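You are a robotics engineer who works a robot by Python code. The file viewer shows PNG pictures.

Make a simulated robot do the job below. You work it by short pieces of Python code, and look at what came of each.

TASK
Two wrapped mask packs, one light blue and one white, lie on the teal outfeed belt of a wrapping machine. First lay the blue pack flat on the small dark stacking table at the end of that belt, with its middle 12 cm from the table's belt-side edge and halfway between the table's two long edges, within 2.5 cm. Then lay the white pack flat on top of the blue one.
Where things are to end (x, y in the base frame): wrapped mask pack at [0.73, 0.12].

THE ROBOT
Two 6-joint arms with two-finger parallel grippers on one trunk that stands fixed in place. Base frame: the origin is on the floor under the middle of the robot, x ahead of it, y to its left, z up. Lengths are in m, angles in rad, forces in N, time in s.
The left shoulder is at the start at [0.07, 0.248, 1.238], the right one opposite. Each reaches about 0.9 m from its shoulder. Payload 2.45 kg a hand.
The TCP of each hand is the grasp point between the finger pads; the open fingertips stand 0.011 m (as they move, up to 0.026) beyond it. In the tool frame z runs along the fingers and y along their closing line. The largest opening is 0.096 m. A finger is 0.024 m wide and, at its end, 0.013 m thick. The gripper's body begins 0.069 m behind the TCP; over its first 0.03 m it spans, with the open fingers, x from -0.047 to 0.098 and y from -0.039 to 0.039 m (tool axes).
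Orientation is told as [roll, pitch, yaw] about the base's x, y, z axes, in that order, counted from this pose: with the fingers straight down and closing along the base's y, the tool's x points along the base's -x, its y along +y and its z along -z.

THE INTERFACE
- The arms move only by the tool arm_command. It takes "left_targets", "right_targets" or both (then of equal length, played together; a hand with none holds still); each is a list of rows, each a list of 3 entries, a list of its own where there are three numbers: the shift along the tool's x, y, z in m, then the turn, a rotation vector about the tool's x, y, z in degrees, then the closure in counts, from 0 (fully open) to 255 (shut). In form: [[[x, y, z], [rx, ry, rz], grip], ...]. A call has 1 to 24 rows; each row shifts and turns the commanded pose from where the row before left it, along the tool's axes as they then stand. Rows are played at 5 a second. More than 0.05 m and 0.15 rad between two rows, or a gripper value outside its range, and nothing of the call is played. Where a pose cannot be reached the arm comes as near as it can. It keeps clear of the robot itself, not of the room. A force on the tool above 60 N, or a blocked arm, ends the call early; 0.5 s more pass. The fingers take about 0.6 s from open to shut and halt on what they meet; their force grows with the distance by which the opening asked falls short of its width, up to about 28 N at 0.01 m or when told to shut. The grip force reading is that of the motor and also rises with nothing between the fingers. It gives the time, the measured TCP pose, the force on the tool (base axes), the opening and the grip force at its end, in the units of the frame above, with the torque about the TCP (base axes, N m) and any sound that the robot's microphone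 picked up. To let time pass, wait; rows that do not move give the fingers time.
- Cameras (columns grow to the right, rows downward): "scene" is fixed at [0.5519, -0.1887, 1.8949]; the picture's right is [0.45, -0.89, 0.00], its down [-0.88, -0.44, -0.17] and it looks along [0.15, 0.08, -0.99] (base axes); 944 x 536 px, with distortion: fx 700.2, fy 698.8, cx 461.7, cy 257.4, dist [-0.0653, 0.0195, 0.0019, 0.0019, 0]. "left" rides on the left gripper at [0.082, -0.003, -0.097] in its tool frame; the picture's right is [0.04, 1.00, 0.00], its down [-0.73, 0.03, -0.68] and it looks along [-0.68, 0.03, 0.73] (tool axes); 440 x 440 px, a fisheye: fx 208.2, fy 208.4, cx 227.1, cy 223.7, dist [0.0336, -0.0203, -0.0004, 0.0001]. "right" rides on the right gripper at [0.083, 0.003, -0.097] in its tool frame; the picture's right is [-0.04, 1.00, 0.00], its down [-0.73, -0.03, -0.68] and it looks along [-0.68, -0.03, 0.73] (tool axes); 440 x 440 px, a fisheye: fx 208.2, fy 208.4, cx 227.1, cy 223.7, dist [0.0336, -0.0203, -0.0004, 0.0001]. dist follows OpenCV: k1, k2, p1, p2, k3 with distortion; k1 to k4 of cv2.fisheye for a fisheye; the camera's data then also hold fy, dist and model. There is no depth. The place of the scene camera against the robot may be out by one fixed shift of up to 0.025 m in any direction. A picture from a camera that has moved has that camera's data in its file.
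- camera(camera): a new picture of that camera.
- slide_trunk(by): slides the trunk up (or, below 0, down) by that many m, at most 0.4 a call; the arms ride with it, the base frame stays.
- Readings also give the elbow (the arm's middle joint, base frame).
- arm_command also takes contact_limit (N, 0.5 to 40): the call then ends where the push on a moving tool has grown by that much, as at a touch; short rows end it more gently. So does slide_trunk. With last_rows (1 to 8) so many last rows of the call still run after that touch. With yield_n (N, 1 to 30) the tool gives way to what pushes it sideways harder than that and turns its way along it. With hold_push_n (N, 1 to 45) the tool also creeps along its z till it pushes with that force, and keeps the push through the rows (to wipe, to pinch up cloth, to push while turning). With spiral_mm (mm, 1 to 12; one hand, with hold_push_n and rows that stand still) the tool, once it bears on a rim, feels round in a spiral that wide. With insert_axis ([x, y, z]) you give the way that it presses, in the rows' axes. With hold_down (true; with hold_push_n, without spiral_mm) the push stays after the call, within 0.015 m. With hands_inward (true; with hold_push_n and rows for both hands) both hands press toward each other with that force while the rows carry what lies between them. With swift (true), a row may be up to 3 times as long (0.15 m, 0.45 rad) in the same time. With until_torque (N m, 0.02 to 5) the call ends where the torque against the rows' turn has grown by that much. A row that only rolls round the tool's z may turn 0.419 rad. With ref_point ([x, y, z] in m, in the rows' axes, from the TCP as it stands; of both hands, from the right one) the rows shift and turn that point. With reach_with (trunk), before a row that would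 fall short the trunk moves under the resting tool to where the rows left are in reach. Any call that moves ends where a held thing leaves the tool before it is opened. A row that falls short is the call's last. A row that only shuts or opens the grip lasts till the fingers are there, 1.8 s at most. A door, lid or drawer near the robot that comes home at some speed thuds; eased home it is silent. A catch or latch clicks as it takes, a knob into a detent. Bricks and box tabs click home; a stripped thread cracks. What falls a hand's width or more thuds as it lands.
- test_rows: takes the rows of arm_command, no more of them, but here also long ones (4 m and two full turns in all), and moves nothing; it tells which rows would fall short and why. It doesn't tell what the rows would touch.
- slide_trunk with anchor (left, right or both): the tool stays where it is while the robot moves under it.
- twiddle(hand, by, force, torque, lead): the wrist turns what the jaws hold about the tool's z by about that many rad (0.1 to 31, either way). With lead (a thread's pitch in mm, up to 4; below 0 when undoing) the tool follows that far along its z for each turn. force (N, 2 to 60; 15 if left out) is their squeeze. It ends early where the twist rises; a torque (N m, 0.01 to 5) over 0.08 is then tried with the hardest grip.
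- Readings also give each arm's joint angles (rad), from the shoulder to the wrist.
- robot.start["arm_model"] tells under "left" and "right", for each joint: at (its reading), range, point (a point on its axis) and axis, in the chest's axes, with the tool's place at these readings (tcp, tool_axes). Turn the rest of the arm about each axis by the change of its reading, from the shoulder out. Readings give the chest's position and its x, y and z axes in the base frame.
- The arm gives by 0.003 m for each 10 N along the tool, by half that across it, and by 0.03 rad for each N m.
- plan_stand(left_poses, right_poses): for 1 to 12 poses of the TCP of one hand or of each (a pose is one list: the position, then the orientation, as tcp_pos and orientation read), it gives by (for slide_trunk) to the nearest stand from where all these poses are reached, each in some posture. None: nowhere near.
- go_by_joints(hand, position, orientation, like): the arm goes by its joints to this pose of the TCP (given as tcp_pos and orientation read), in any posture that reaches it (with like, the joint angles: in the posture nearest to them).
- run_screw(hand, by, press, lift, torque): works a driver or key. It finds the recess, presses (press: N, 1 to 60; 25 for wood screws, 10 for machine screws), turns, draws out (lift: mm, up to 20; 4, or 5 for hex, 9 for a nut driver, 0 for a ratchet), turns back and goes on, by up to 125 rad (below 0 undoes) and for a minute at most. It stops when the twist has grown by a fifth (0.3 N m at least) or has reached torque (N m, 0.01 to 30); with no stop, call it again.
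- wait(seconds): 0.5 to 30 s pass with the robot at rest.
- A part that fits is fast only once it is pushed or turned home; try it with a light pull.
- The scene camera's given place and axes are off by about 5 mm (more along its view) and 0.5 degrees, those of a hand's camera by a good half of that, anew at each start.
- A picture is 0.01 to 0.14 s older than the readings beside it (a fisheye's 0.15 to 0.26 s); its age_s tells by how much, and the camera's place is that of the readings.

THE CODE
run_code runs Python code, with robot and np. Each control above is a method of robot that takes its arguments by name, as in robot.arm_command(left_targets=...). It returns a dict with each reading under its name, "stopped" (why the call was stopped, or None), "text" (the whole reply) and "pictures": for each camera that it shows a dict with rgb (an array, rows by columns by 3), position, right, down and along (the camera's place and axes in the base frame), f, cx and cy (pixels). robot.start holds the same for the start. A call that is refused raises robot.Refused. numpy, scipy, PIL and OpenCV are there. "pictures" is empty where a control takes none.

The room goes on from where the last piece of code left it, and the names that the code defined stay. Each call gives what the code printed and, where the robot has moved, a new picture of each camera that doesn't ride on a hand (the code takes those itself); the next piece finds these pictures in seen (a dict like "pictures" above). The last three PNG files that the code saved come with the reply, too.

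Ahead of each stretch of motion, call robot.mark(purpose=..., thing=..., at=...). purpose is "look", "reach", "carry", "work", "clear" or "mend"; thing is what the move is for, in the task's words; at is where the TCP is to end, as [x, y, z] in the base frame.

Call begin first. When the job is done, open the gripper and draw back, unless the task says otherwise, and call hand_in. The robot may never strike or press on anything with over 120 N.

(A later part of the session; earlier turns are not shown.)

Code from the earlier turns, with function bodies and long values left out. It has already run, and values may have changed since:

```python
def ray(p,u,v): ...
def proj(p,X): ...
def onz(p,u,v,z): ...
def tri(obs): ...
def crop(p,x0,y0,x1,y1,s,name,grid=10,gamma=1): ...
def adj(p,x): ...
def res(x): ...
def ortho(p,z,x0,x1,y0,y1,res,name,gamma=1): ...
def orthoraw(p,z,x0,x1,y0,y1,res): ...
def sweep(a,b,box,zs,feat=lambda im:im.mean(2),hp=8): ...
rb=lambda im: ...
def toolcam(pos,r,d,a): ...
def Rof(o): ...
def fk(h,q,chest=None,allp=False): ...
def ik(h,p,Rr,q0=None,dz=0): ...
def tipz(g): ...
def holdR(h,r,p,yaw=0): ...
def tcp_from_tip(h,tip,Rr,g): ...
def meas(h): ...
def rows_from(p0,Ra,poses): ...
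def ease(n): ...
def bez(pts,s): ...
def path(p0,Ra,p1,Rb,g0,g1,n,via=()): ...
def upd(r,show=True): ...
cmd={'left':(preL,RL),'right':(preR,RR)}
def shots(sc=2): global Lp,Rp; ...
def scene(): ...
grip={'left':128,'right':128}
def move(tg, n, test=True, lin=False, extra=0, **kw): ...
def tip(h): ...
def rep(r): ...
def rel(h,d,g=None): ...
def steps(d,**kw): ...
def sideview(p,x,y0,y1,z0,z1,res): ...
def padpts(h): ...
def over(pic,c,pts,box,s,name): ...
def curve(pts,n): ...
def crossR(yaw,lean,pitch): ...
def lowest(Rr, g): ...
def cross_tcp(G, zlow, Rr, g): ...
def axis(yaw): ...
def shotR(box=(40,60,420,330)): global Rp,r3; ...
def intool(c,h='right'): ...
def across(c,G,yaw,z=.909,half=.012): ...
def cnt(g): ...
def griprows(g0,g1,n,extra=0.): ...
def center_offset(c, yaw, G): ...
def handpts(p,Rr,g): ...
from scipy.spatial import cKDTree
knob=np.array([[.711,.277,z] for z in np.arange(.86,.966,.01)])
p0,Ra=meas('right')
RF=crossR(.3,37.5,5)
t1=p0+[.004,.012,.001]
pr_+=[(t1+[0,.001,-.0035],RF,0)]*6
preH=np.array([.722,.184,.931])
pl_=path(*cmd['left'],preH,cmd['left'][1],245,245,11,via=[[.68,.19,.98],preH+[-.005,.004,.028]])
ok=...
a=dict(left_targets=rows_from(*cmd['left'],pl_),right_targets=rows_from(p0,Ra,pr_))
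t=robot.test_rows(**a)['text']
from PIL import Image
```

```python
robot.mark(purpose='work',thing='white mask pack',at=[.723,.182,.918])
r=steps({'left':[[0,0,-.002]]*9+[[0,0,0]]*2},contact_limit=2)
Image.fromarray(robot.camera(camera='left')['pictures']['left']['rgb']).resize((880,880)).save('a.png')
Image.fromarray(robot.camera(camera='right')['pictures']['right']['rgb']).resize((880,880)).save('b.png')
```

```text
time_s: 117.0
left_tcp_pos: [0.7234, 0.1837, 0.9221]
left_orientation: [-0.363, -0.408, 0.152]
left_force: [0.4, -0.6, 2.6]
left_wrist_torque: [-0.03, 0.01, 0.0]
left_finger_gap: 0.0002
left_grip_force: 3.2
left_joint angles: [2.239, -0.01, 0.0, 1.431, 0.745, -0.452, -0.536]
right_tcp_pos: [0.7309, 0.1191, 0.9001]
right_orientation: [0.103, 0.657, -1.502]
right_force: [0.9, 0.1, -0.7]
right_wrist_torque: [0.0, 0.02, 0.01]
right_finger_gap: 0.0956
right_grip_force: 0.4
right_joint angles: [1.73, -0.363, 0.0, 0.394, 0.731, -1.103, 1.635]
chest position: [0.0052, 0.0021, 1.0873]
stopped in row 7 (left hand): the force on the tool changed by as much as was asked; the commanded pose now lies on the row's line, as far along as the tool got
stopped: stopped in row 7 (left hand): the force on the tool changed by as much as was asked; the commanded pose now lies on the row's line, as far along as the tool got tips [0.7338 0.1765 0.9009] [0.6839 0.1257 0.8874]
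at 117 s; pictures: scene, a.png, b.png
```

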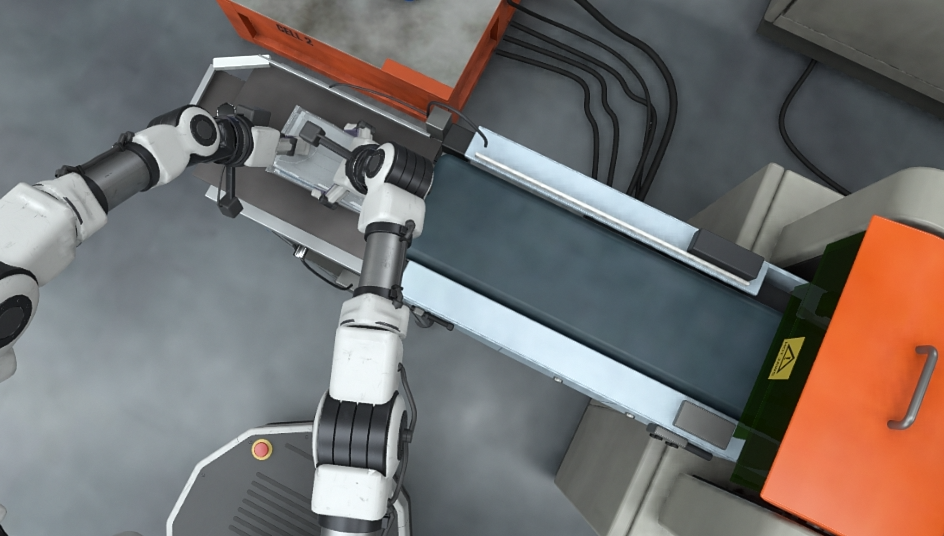

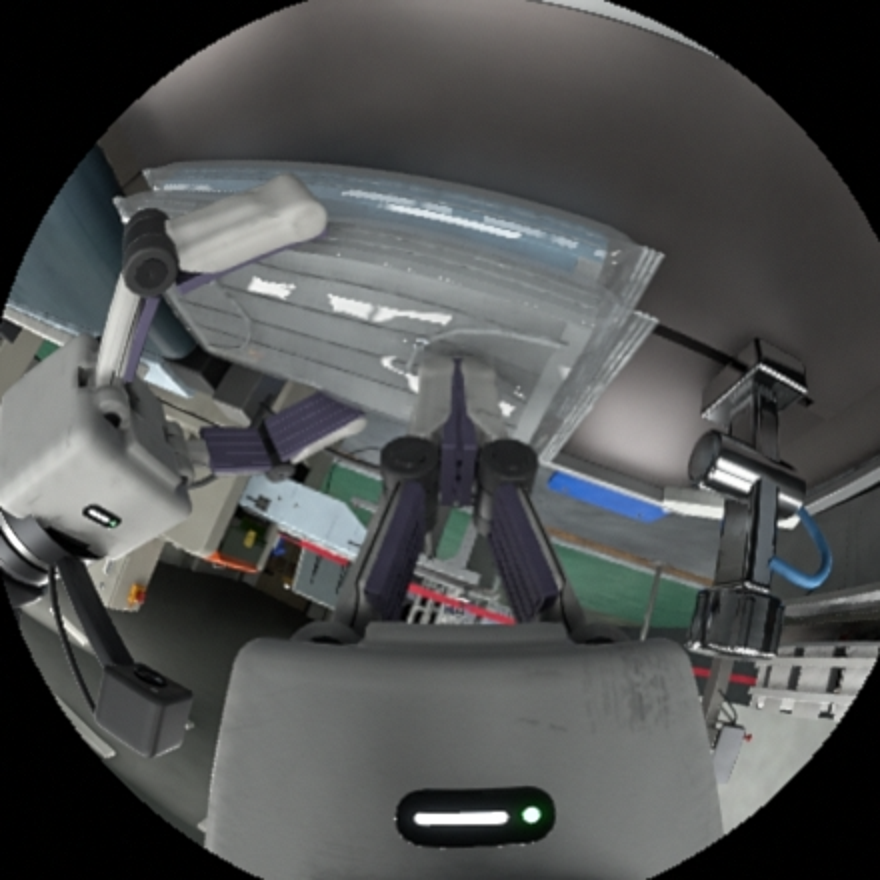

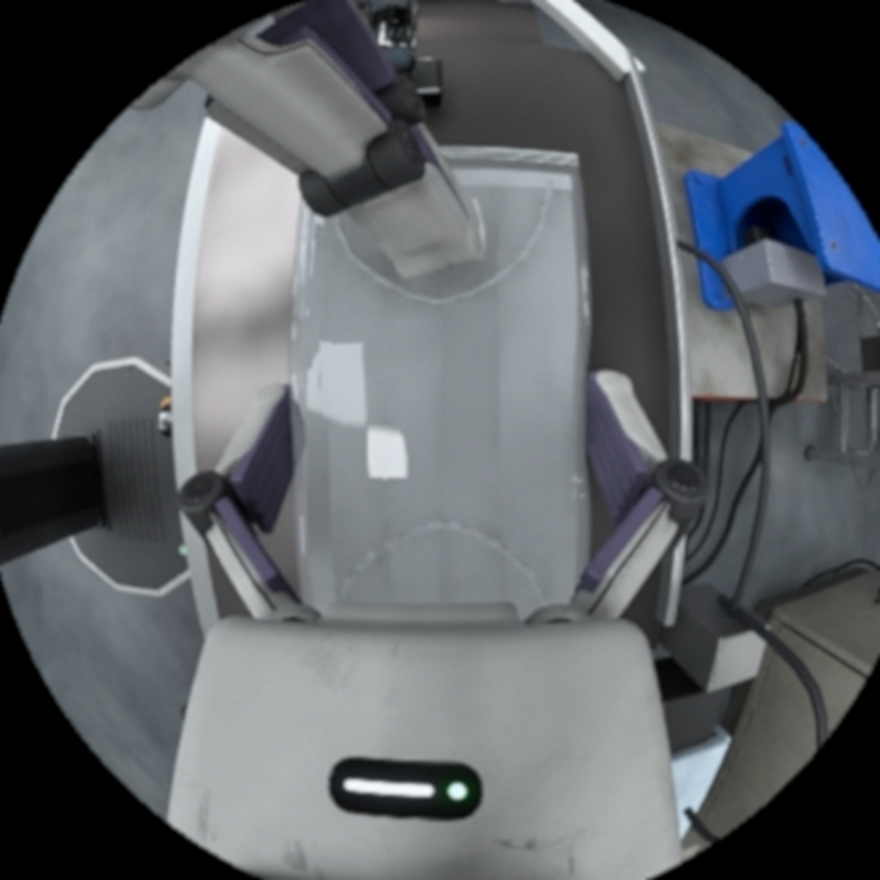

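```python
robot.mark(purpose='clear',thing='white mask pack',at=[.728,.103,.95])
r=steps({'left':[[0,0,-.002]]+[[0,0,0]]*7,'right':curve([[-.0005,-.002,.02],[-.002,-.016,.05]],8)})
Image.fromarray(robot.camera(camera='left')['pictures']['left']['rgb']).resize((880,880)).save('a.png')
Image.fromarray(robot.camera(camera='right')['pictures']['right']['rgb']).resize((880,880)).save('b.png')
```

```text
time_s: 119.7
left_tcp_pos: [0.7226, 0.1833, 0.9202]
left_orientation: [-0.363, -0.408, 0.152]
left_force: [0.0, 0.1, 2.3]
left_wrist_torque: [0.01, -0.02, 0.0]
left_finger_gap: 0.0002
left_grip_force: 3.8
left_joint angles: [2.238, -0.01, 0.0, 1.433, 0.749, -0.45, -0.543]
right_tcp_pos: [0.7274, 0.1031, 0.9503]
right_orientation: [0.103, 0.656, -1.5]
right_force: [-0.4, -0.5, -0.7]
right_wrist_torque: [-0.01, 0.01, -0.01]
right_finger_gap: 0.0956
right_grip_force: 0.1
right_joint angles: [1.878, -0.347, 0.0, 0.545, 0.785, -1.121, 1.597]
chest position: [0.0052, 0.002, 1.0873]
stopped: None tips [0.733  0.1761 0.899 ] [0.6804 0.1096 0.9376]
at 120 s; pictures: scene, a.png, b.png
```

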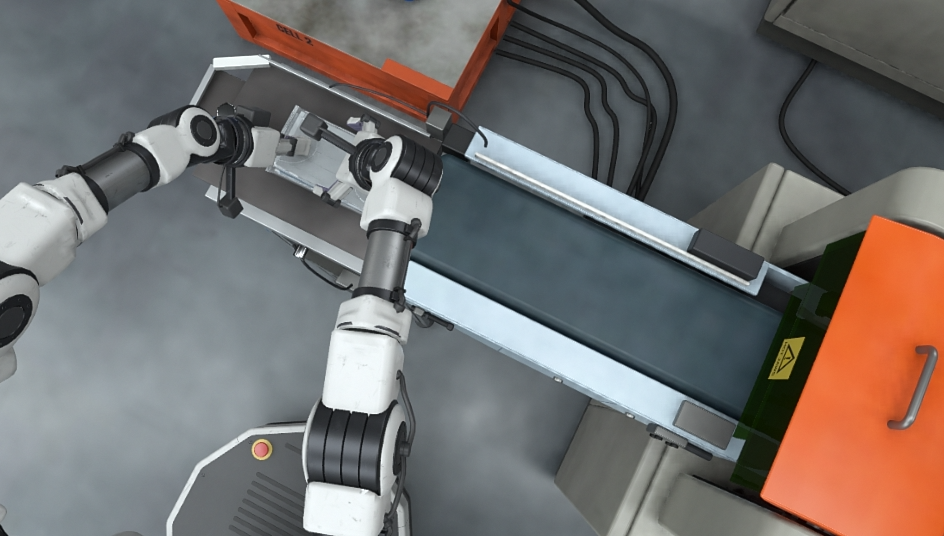

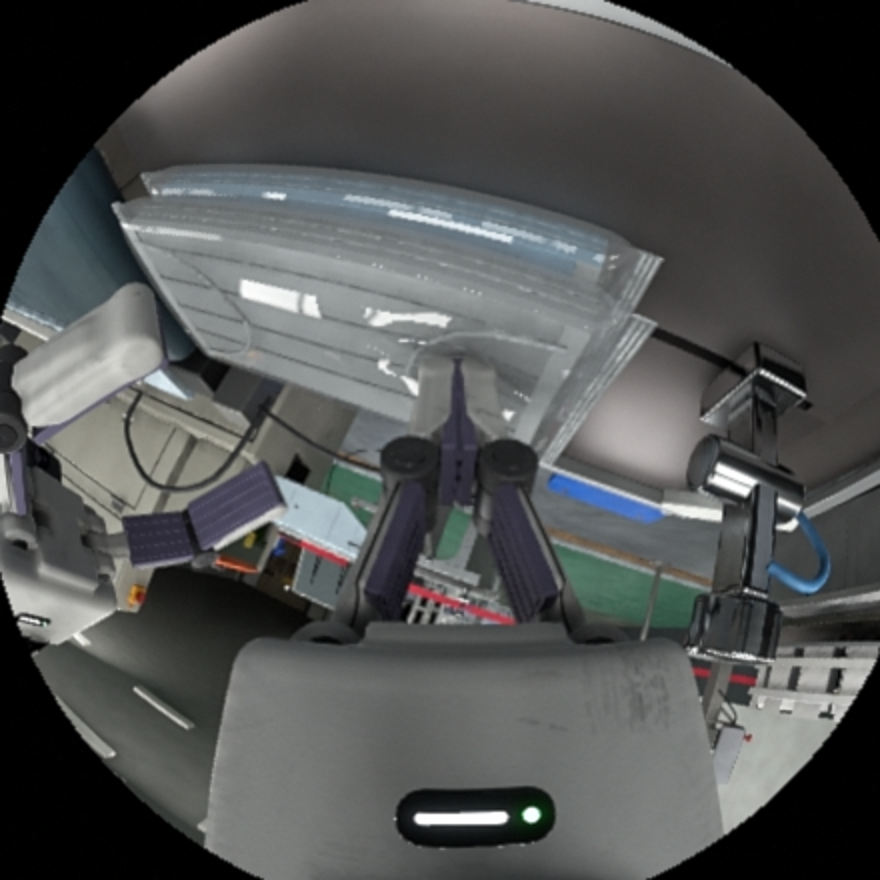

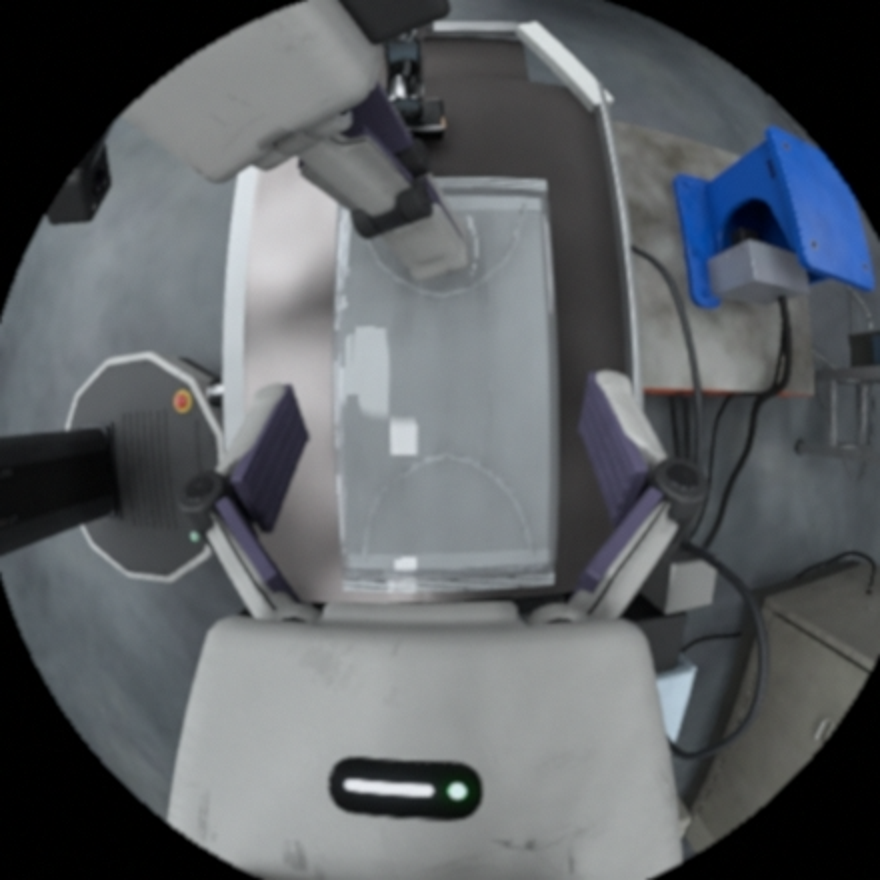

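```python
n=12
pl0,Rl=cmd['left']; pr0,Rr=cmd['right']
pl1=np.array([0.58,0.24,1.05]); pr1=np.array([0.58,-0.12,1.05])
psl=path(pl0,Rl,pl1,Rl,245,245,n,[pl0+[0,0,0.05],pl0+[-0.03,0.005,0.11]])
gl=[245]*5+[210,160,110,60,20,0,0]
psl=[(p,R_,g) for (p,R_,_),g in zip(psl,gl)]
psr=path(pr0,Rr,pr1,Rr,0,0,n,[pr0+[-0.02,-0.06,0.07]])
for a_,b_ in zip(psl,psr): print(a_[0],a_[2],b_[0])
a=dict(left_targets=rows_from(pl0,Rl,psl),right_targets=rows_from(pr0,Rr,psr))
t=robot.test_rows(**a)['text']; print(t)
if 'every row is in reach' in t:
    robot.mark(purpose='clear',thing='white mask pack',at=[float(x) for x in pl1])
    r=robot.arm_command(**a); upd(r,False)
    cmd['left']=(pl1,Rl); cmd['right']=(pr1,Rr); grip['left']=0
    rep(r)
    ortho(scene(),0.886,0.58,0.88,-0.04,0.36,0.0003,'c.png')
    Image.fromarray(robot.camera(camera='left')['pictures']['left']['rgb']).resize((880,880)).save('a.png')
    Image.fromarray(robot.camera(camera='right')['pictures']['right']['rgb']).resize((880,880)).save('b.png')
```

```text
[0.7226 0.1833 0.9232] 245 [0.7266 0.1007 0.953 ]
[0.7221 0.1834 0.9315] 245 [0.7238 0.0936 0.9604]
[0.7202 0.1838 0.9442] 245 [0.7185 0.0818 0.9712]
[0.7156 0.185  0.9602] 245 [0.7098 0.0651 0.9839]
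[0.7071 0.1876 0.9782] 245 [0.6972 0.0434 0.9973]
[0.6935 0.1923 0.9964] 210 [0.6805 0.0173 1.0102]
[0.6748 0.1993 1.0133] 160 [ 0.6606 -0.0119  1.022 ]
[0.6518 0.2085 1.0274] 110 [ 0.6388 -0.0424  1.0319]
[0.6269 0.219  1.038 ] 60 [ 0.6172 -0.0715  1.0397]
[0.6037 0.2293 1.045 ] 20 [ 0.5983 -0.0964  1.0454]
[0.5866 0.237  1.0488] 0 [ 0.585  -0.1136  1.0488]
[0.58 0.24 1.05] 0 [ 0.58 -0.12  1.05]
every row is in reach
time_s: 120.8
left_tcp_pos: [0.7145, 0.1831, 0.9549]
left_orientation: [-0.364, -0.41, 0.15]
left_force: [-0.7, 0.1, 0.3]
left_wrist_torque: [0.02, 0.01, 0.0]
left_finger_gap: 0.0026
left_grip_force: 0.1
left_joint angles: [2.309, -0.01, 0.0, 1.457, 0.688, -0.485, -0.471]
right_tcp_pos: [0.7098, 0.0681, 0.9814]
right_orientation: [0.111, 0.658, -1.5]
right_force: [0.0, 0.2, 0.3]
right_wrist_torque: [0.01, -0.03, 0.0]
right_finger_gap: 0.0956
right_grip_force: 0.1
right_joint angles: [2.068, -0.316, 0.0, 0.846, 0.887, -1.08, 1.445]
chest position: [0.0034, 0.0007, 1.0857]
stopped in row 4 (left hand): the held thing left the tool; the commanded pose is now the measured one
stopped: stopped in row 4 (left hand): the held thing left the tool; the commanded pose is now the measured one tips [0.725  0.1769 0.9331] [0.6629 0.0749 0.9684]
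at 121 s; pictures: scene, c.png, a.png, b.png
```

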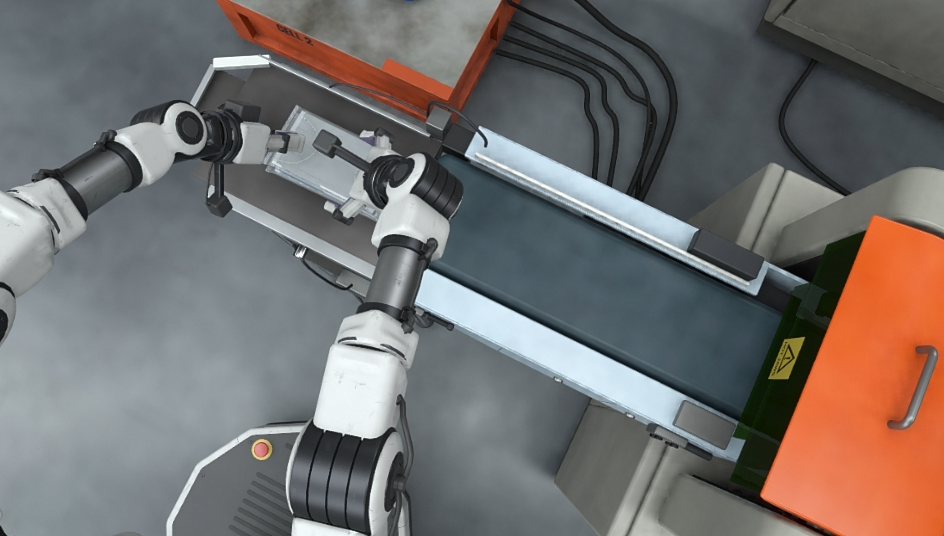

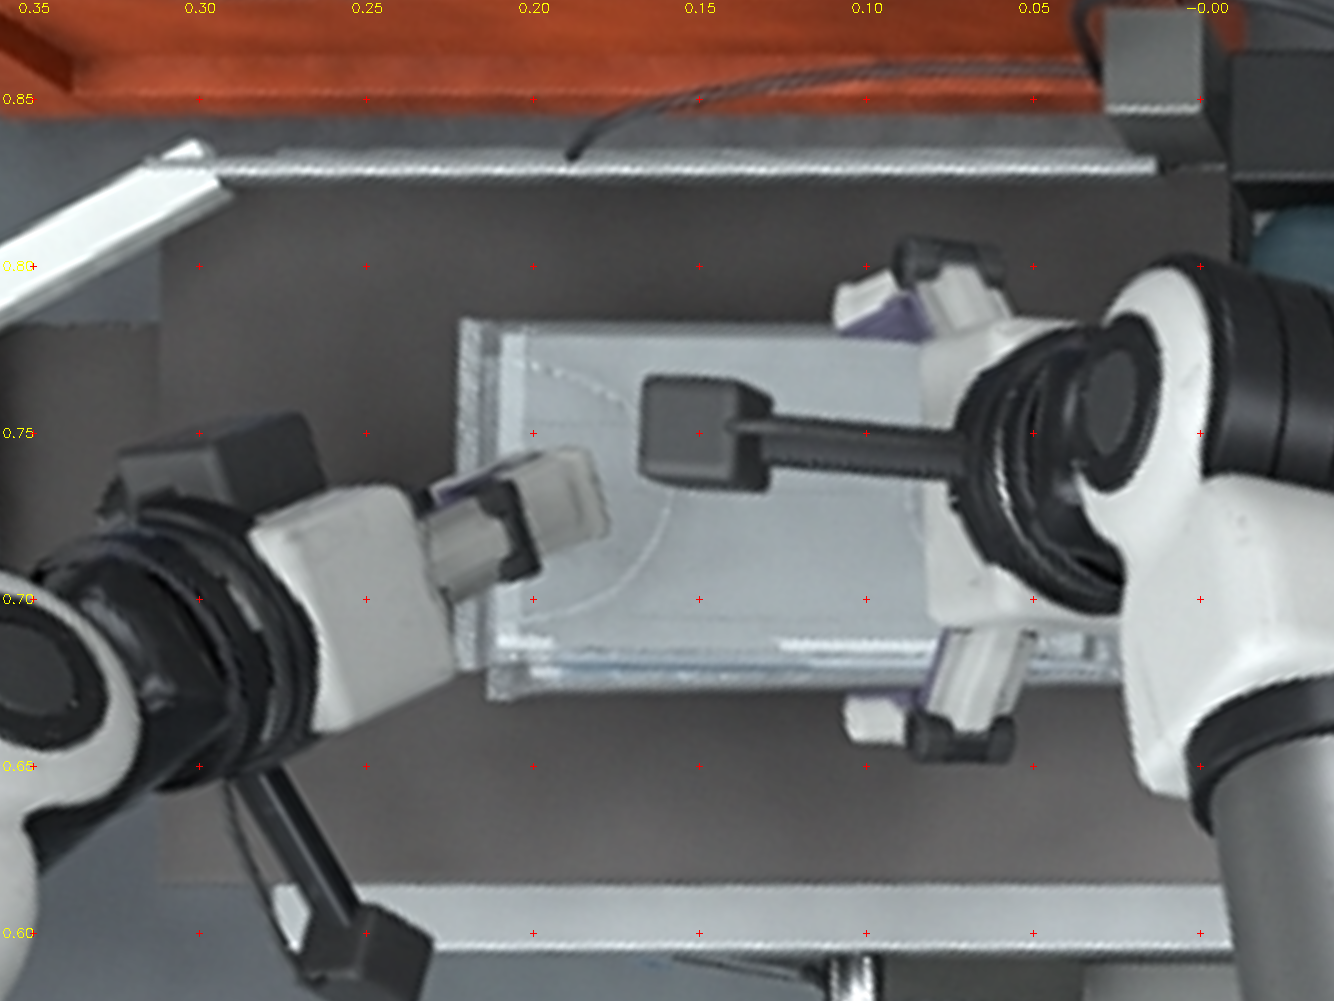

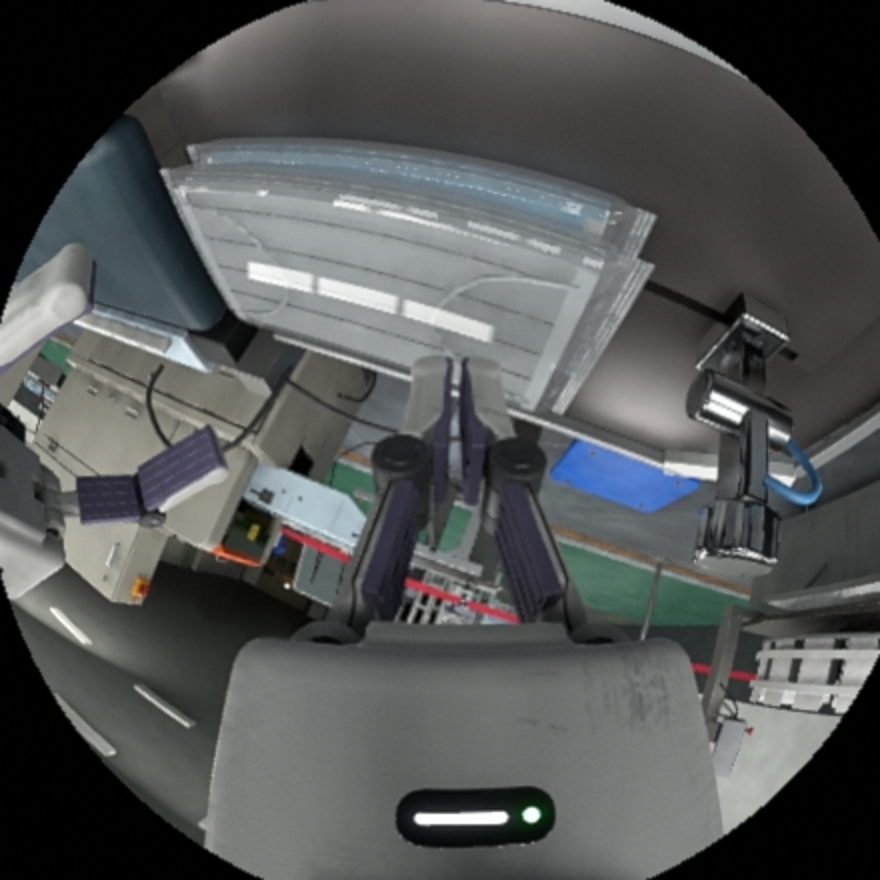

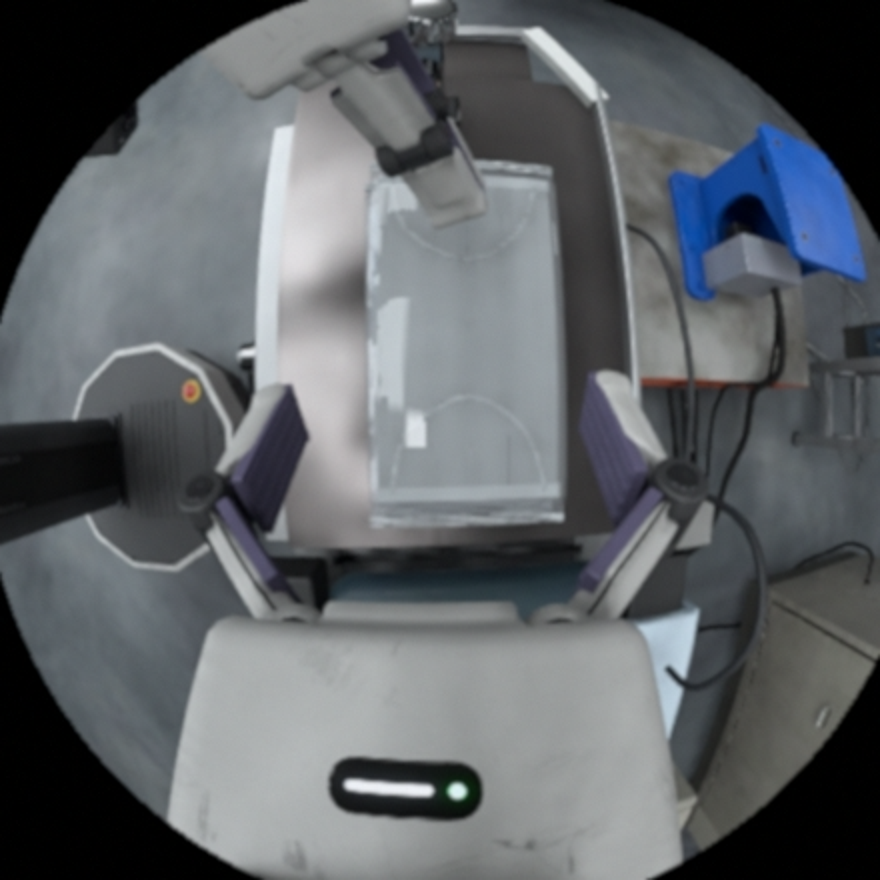

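```python
cmd['left']=meas('left'); cmd['right']=meas('right'); grip['left']=245
pl1=np.array([0.60,0.23,1.04]); pr1=np.array([0.61,-0.08,1.04])
robot.mark(purpose='clear',thing='white mask pack',at=[float(x) for x in pl1])
r=move({'left':(pl1,cmd['left'][1],0,[cmd['left'][0]+[-0.025,0.003,0.06]]),'right':(pr1,cmd['right'][1],0,[cmd['right'][0]+[-0.035,-0.06,0.04]])},9)
ortho(scene(),0.886,0.58,0.88,-0.04,0.36,0.0003,'c.png')
Image.fromarray(robot.camera(camera='left')['pictures']['left']['rgb']).resize((880,880)).save('a.png')
Image.fromarray(robot.camera(camera='right')['pictures']['right']['rgb']).resize((880,880)).save('b.png')
```

```text
time_s: 123.8
left_tcp_pos: [0.601, 0.2323, 1.0389]
left_orientation: [-0.365, -0.408, 0.155]
left_force: [-0.3, -0.7, 0.0]
left_wrist_torque: [0.01, 0.02, -0.02]
left_finger_gap: 0.0959
left_grip_force: 0.1
left_joint angles: [2.688, 0.141, 0.0, 1.871, 0.52, -0.436, -0.443]
right_tcp_pos: [0.6117, -0.0809, 1.0387]
right_orientation: [0.106, 0.658, -1.503]
right_force: [0.6, -0.3, -0.2]
right_wrist_torque: [0.03, 0.01, 0.01]
right_finger_gap: 0.0956
right_grip_force: 0.1
right_joint angles: [2.478, -0.096, 0.0, 1.536, 0.895, -1.026, 1.079]
chest position: [0.0037, 0.0008, 1.0857]
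stopped: None tips [0.6055 0.2743 1.0137] [ 0.5648 -0.0742  1.0259]
at 124 s; pictures: scene, c.png, a.png, b.png
```

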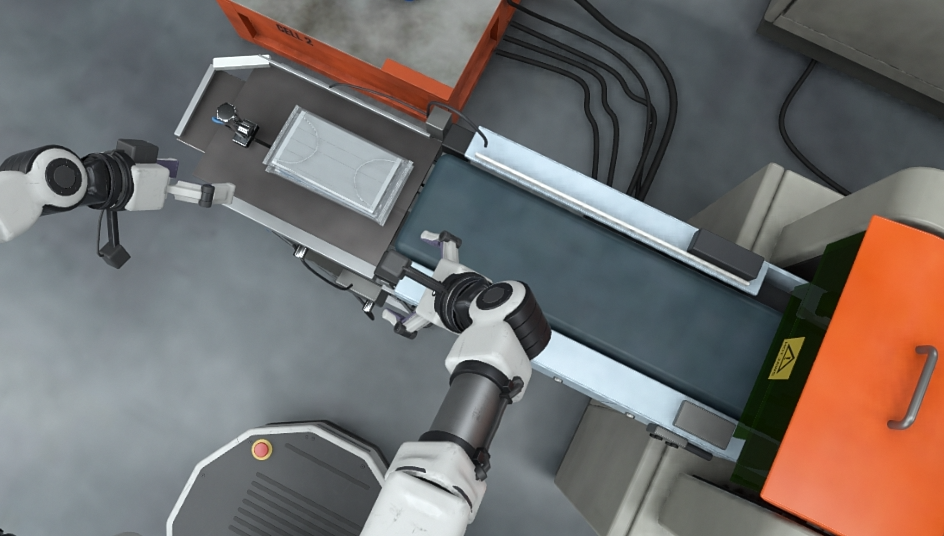

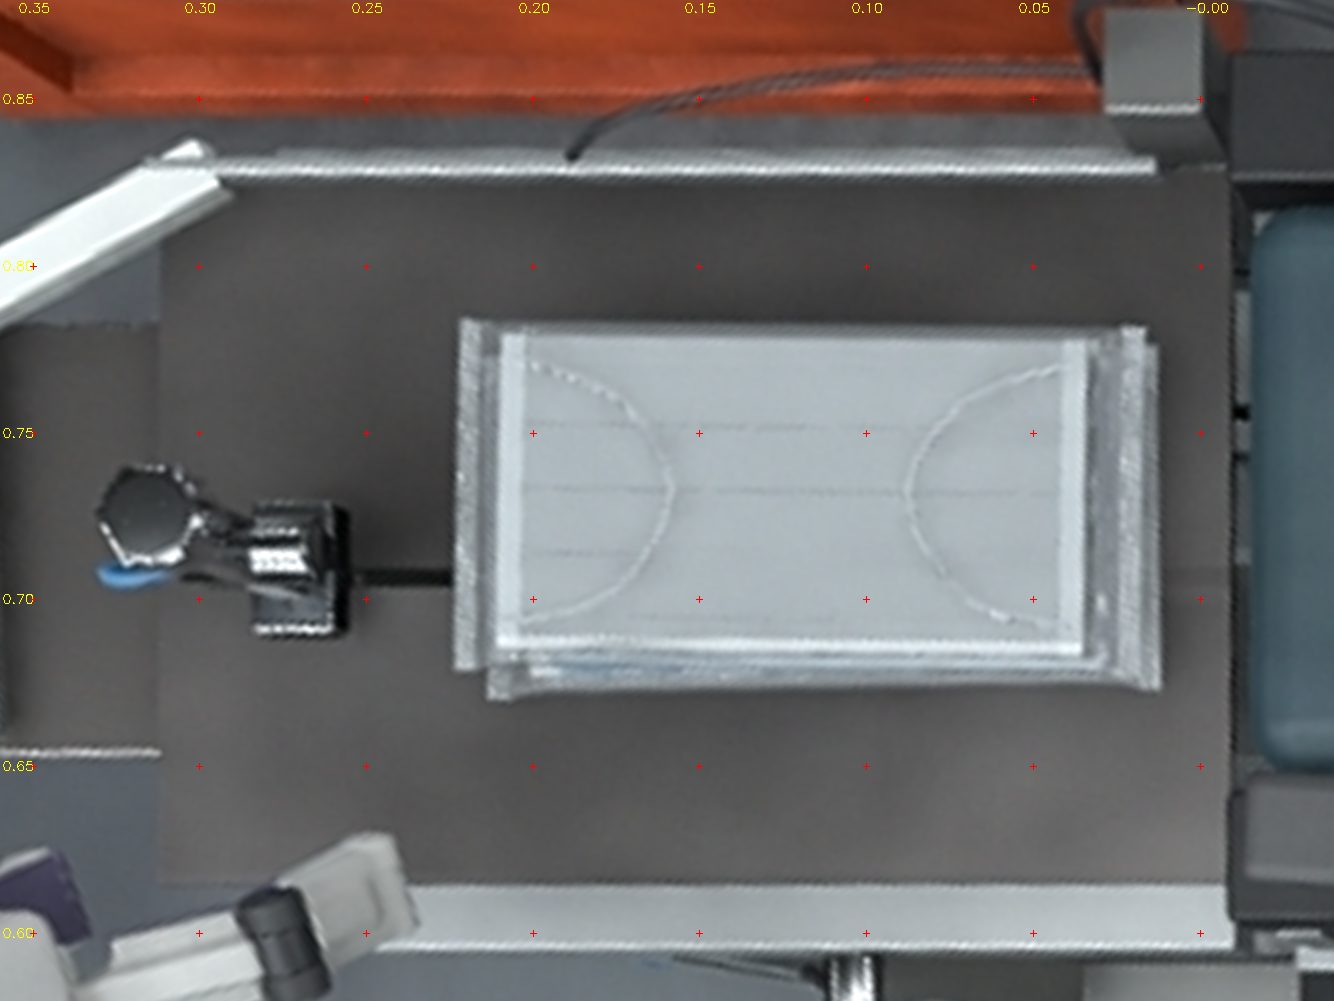

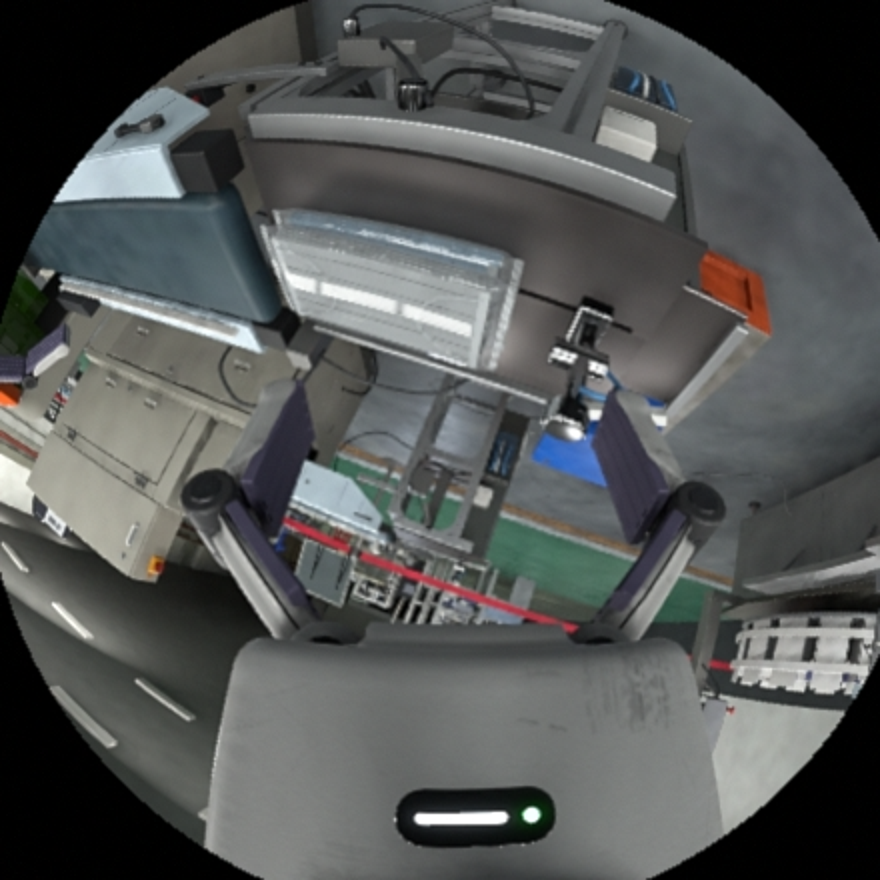

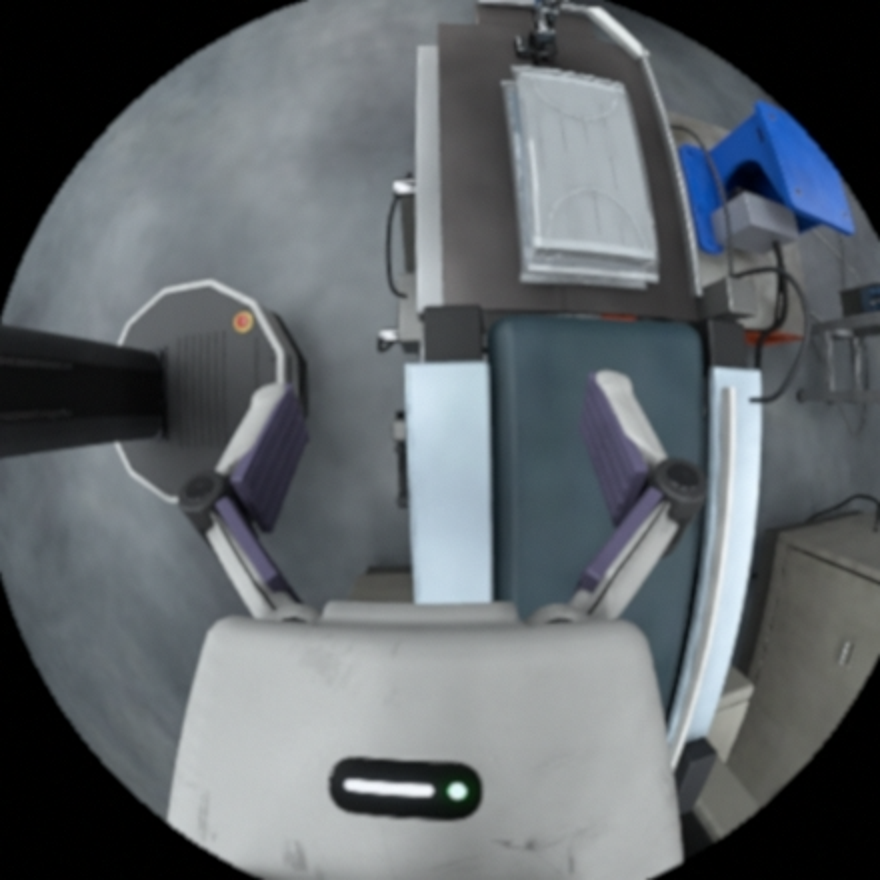

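Request:
hand_in()

```text
Handed in.
```

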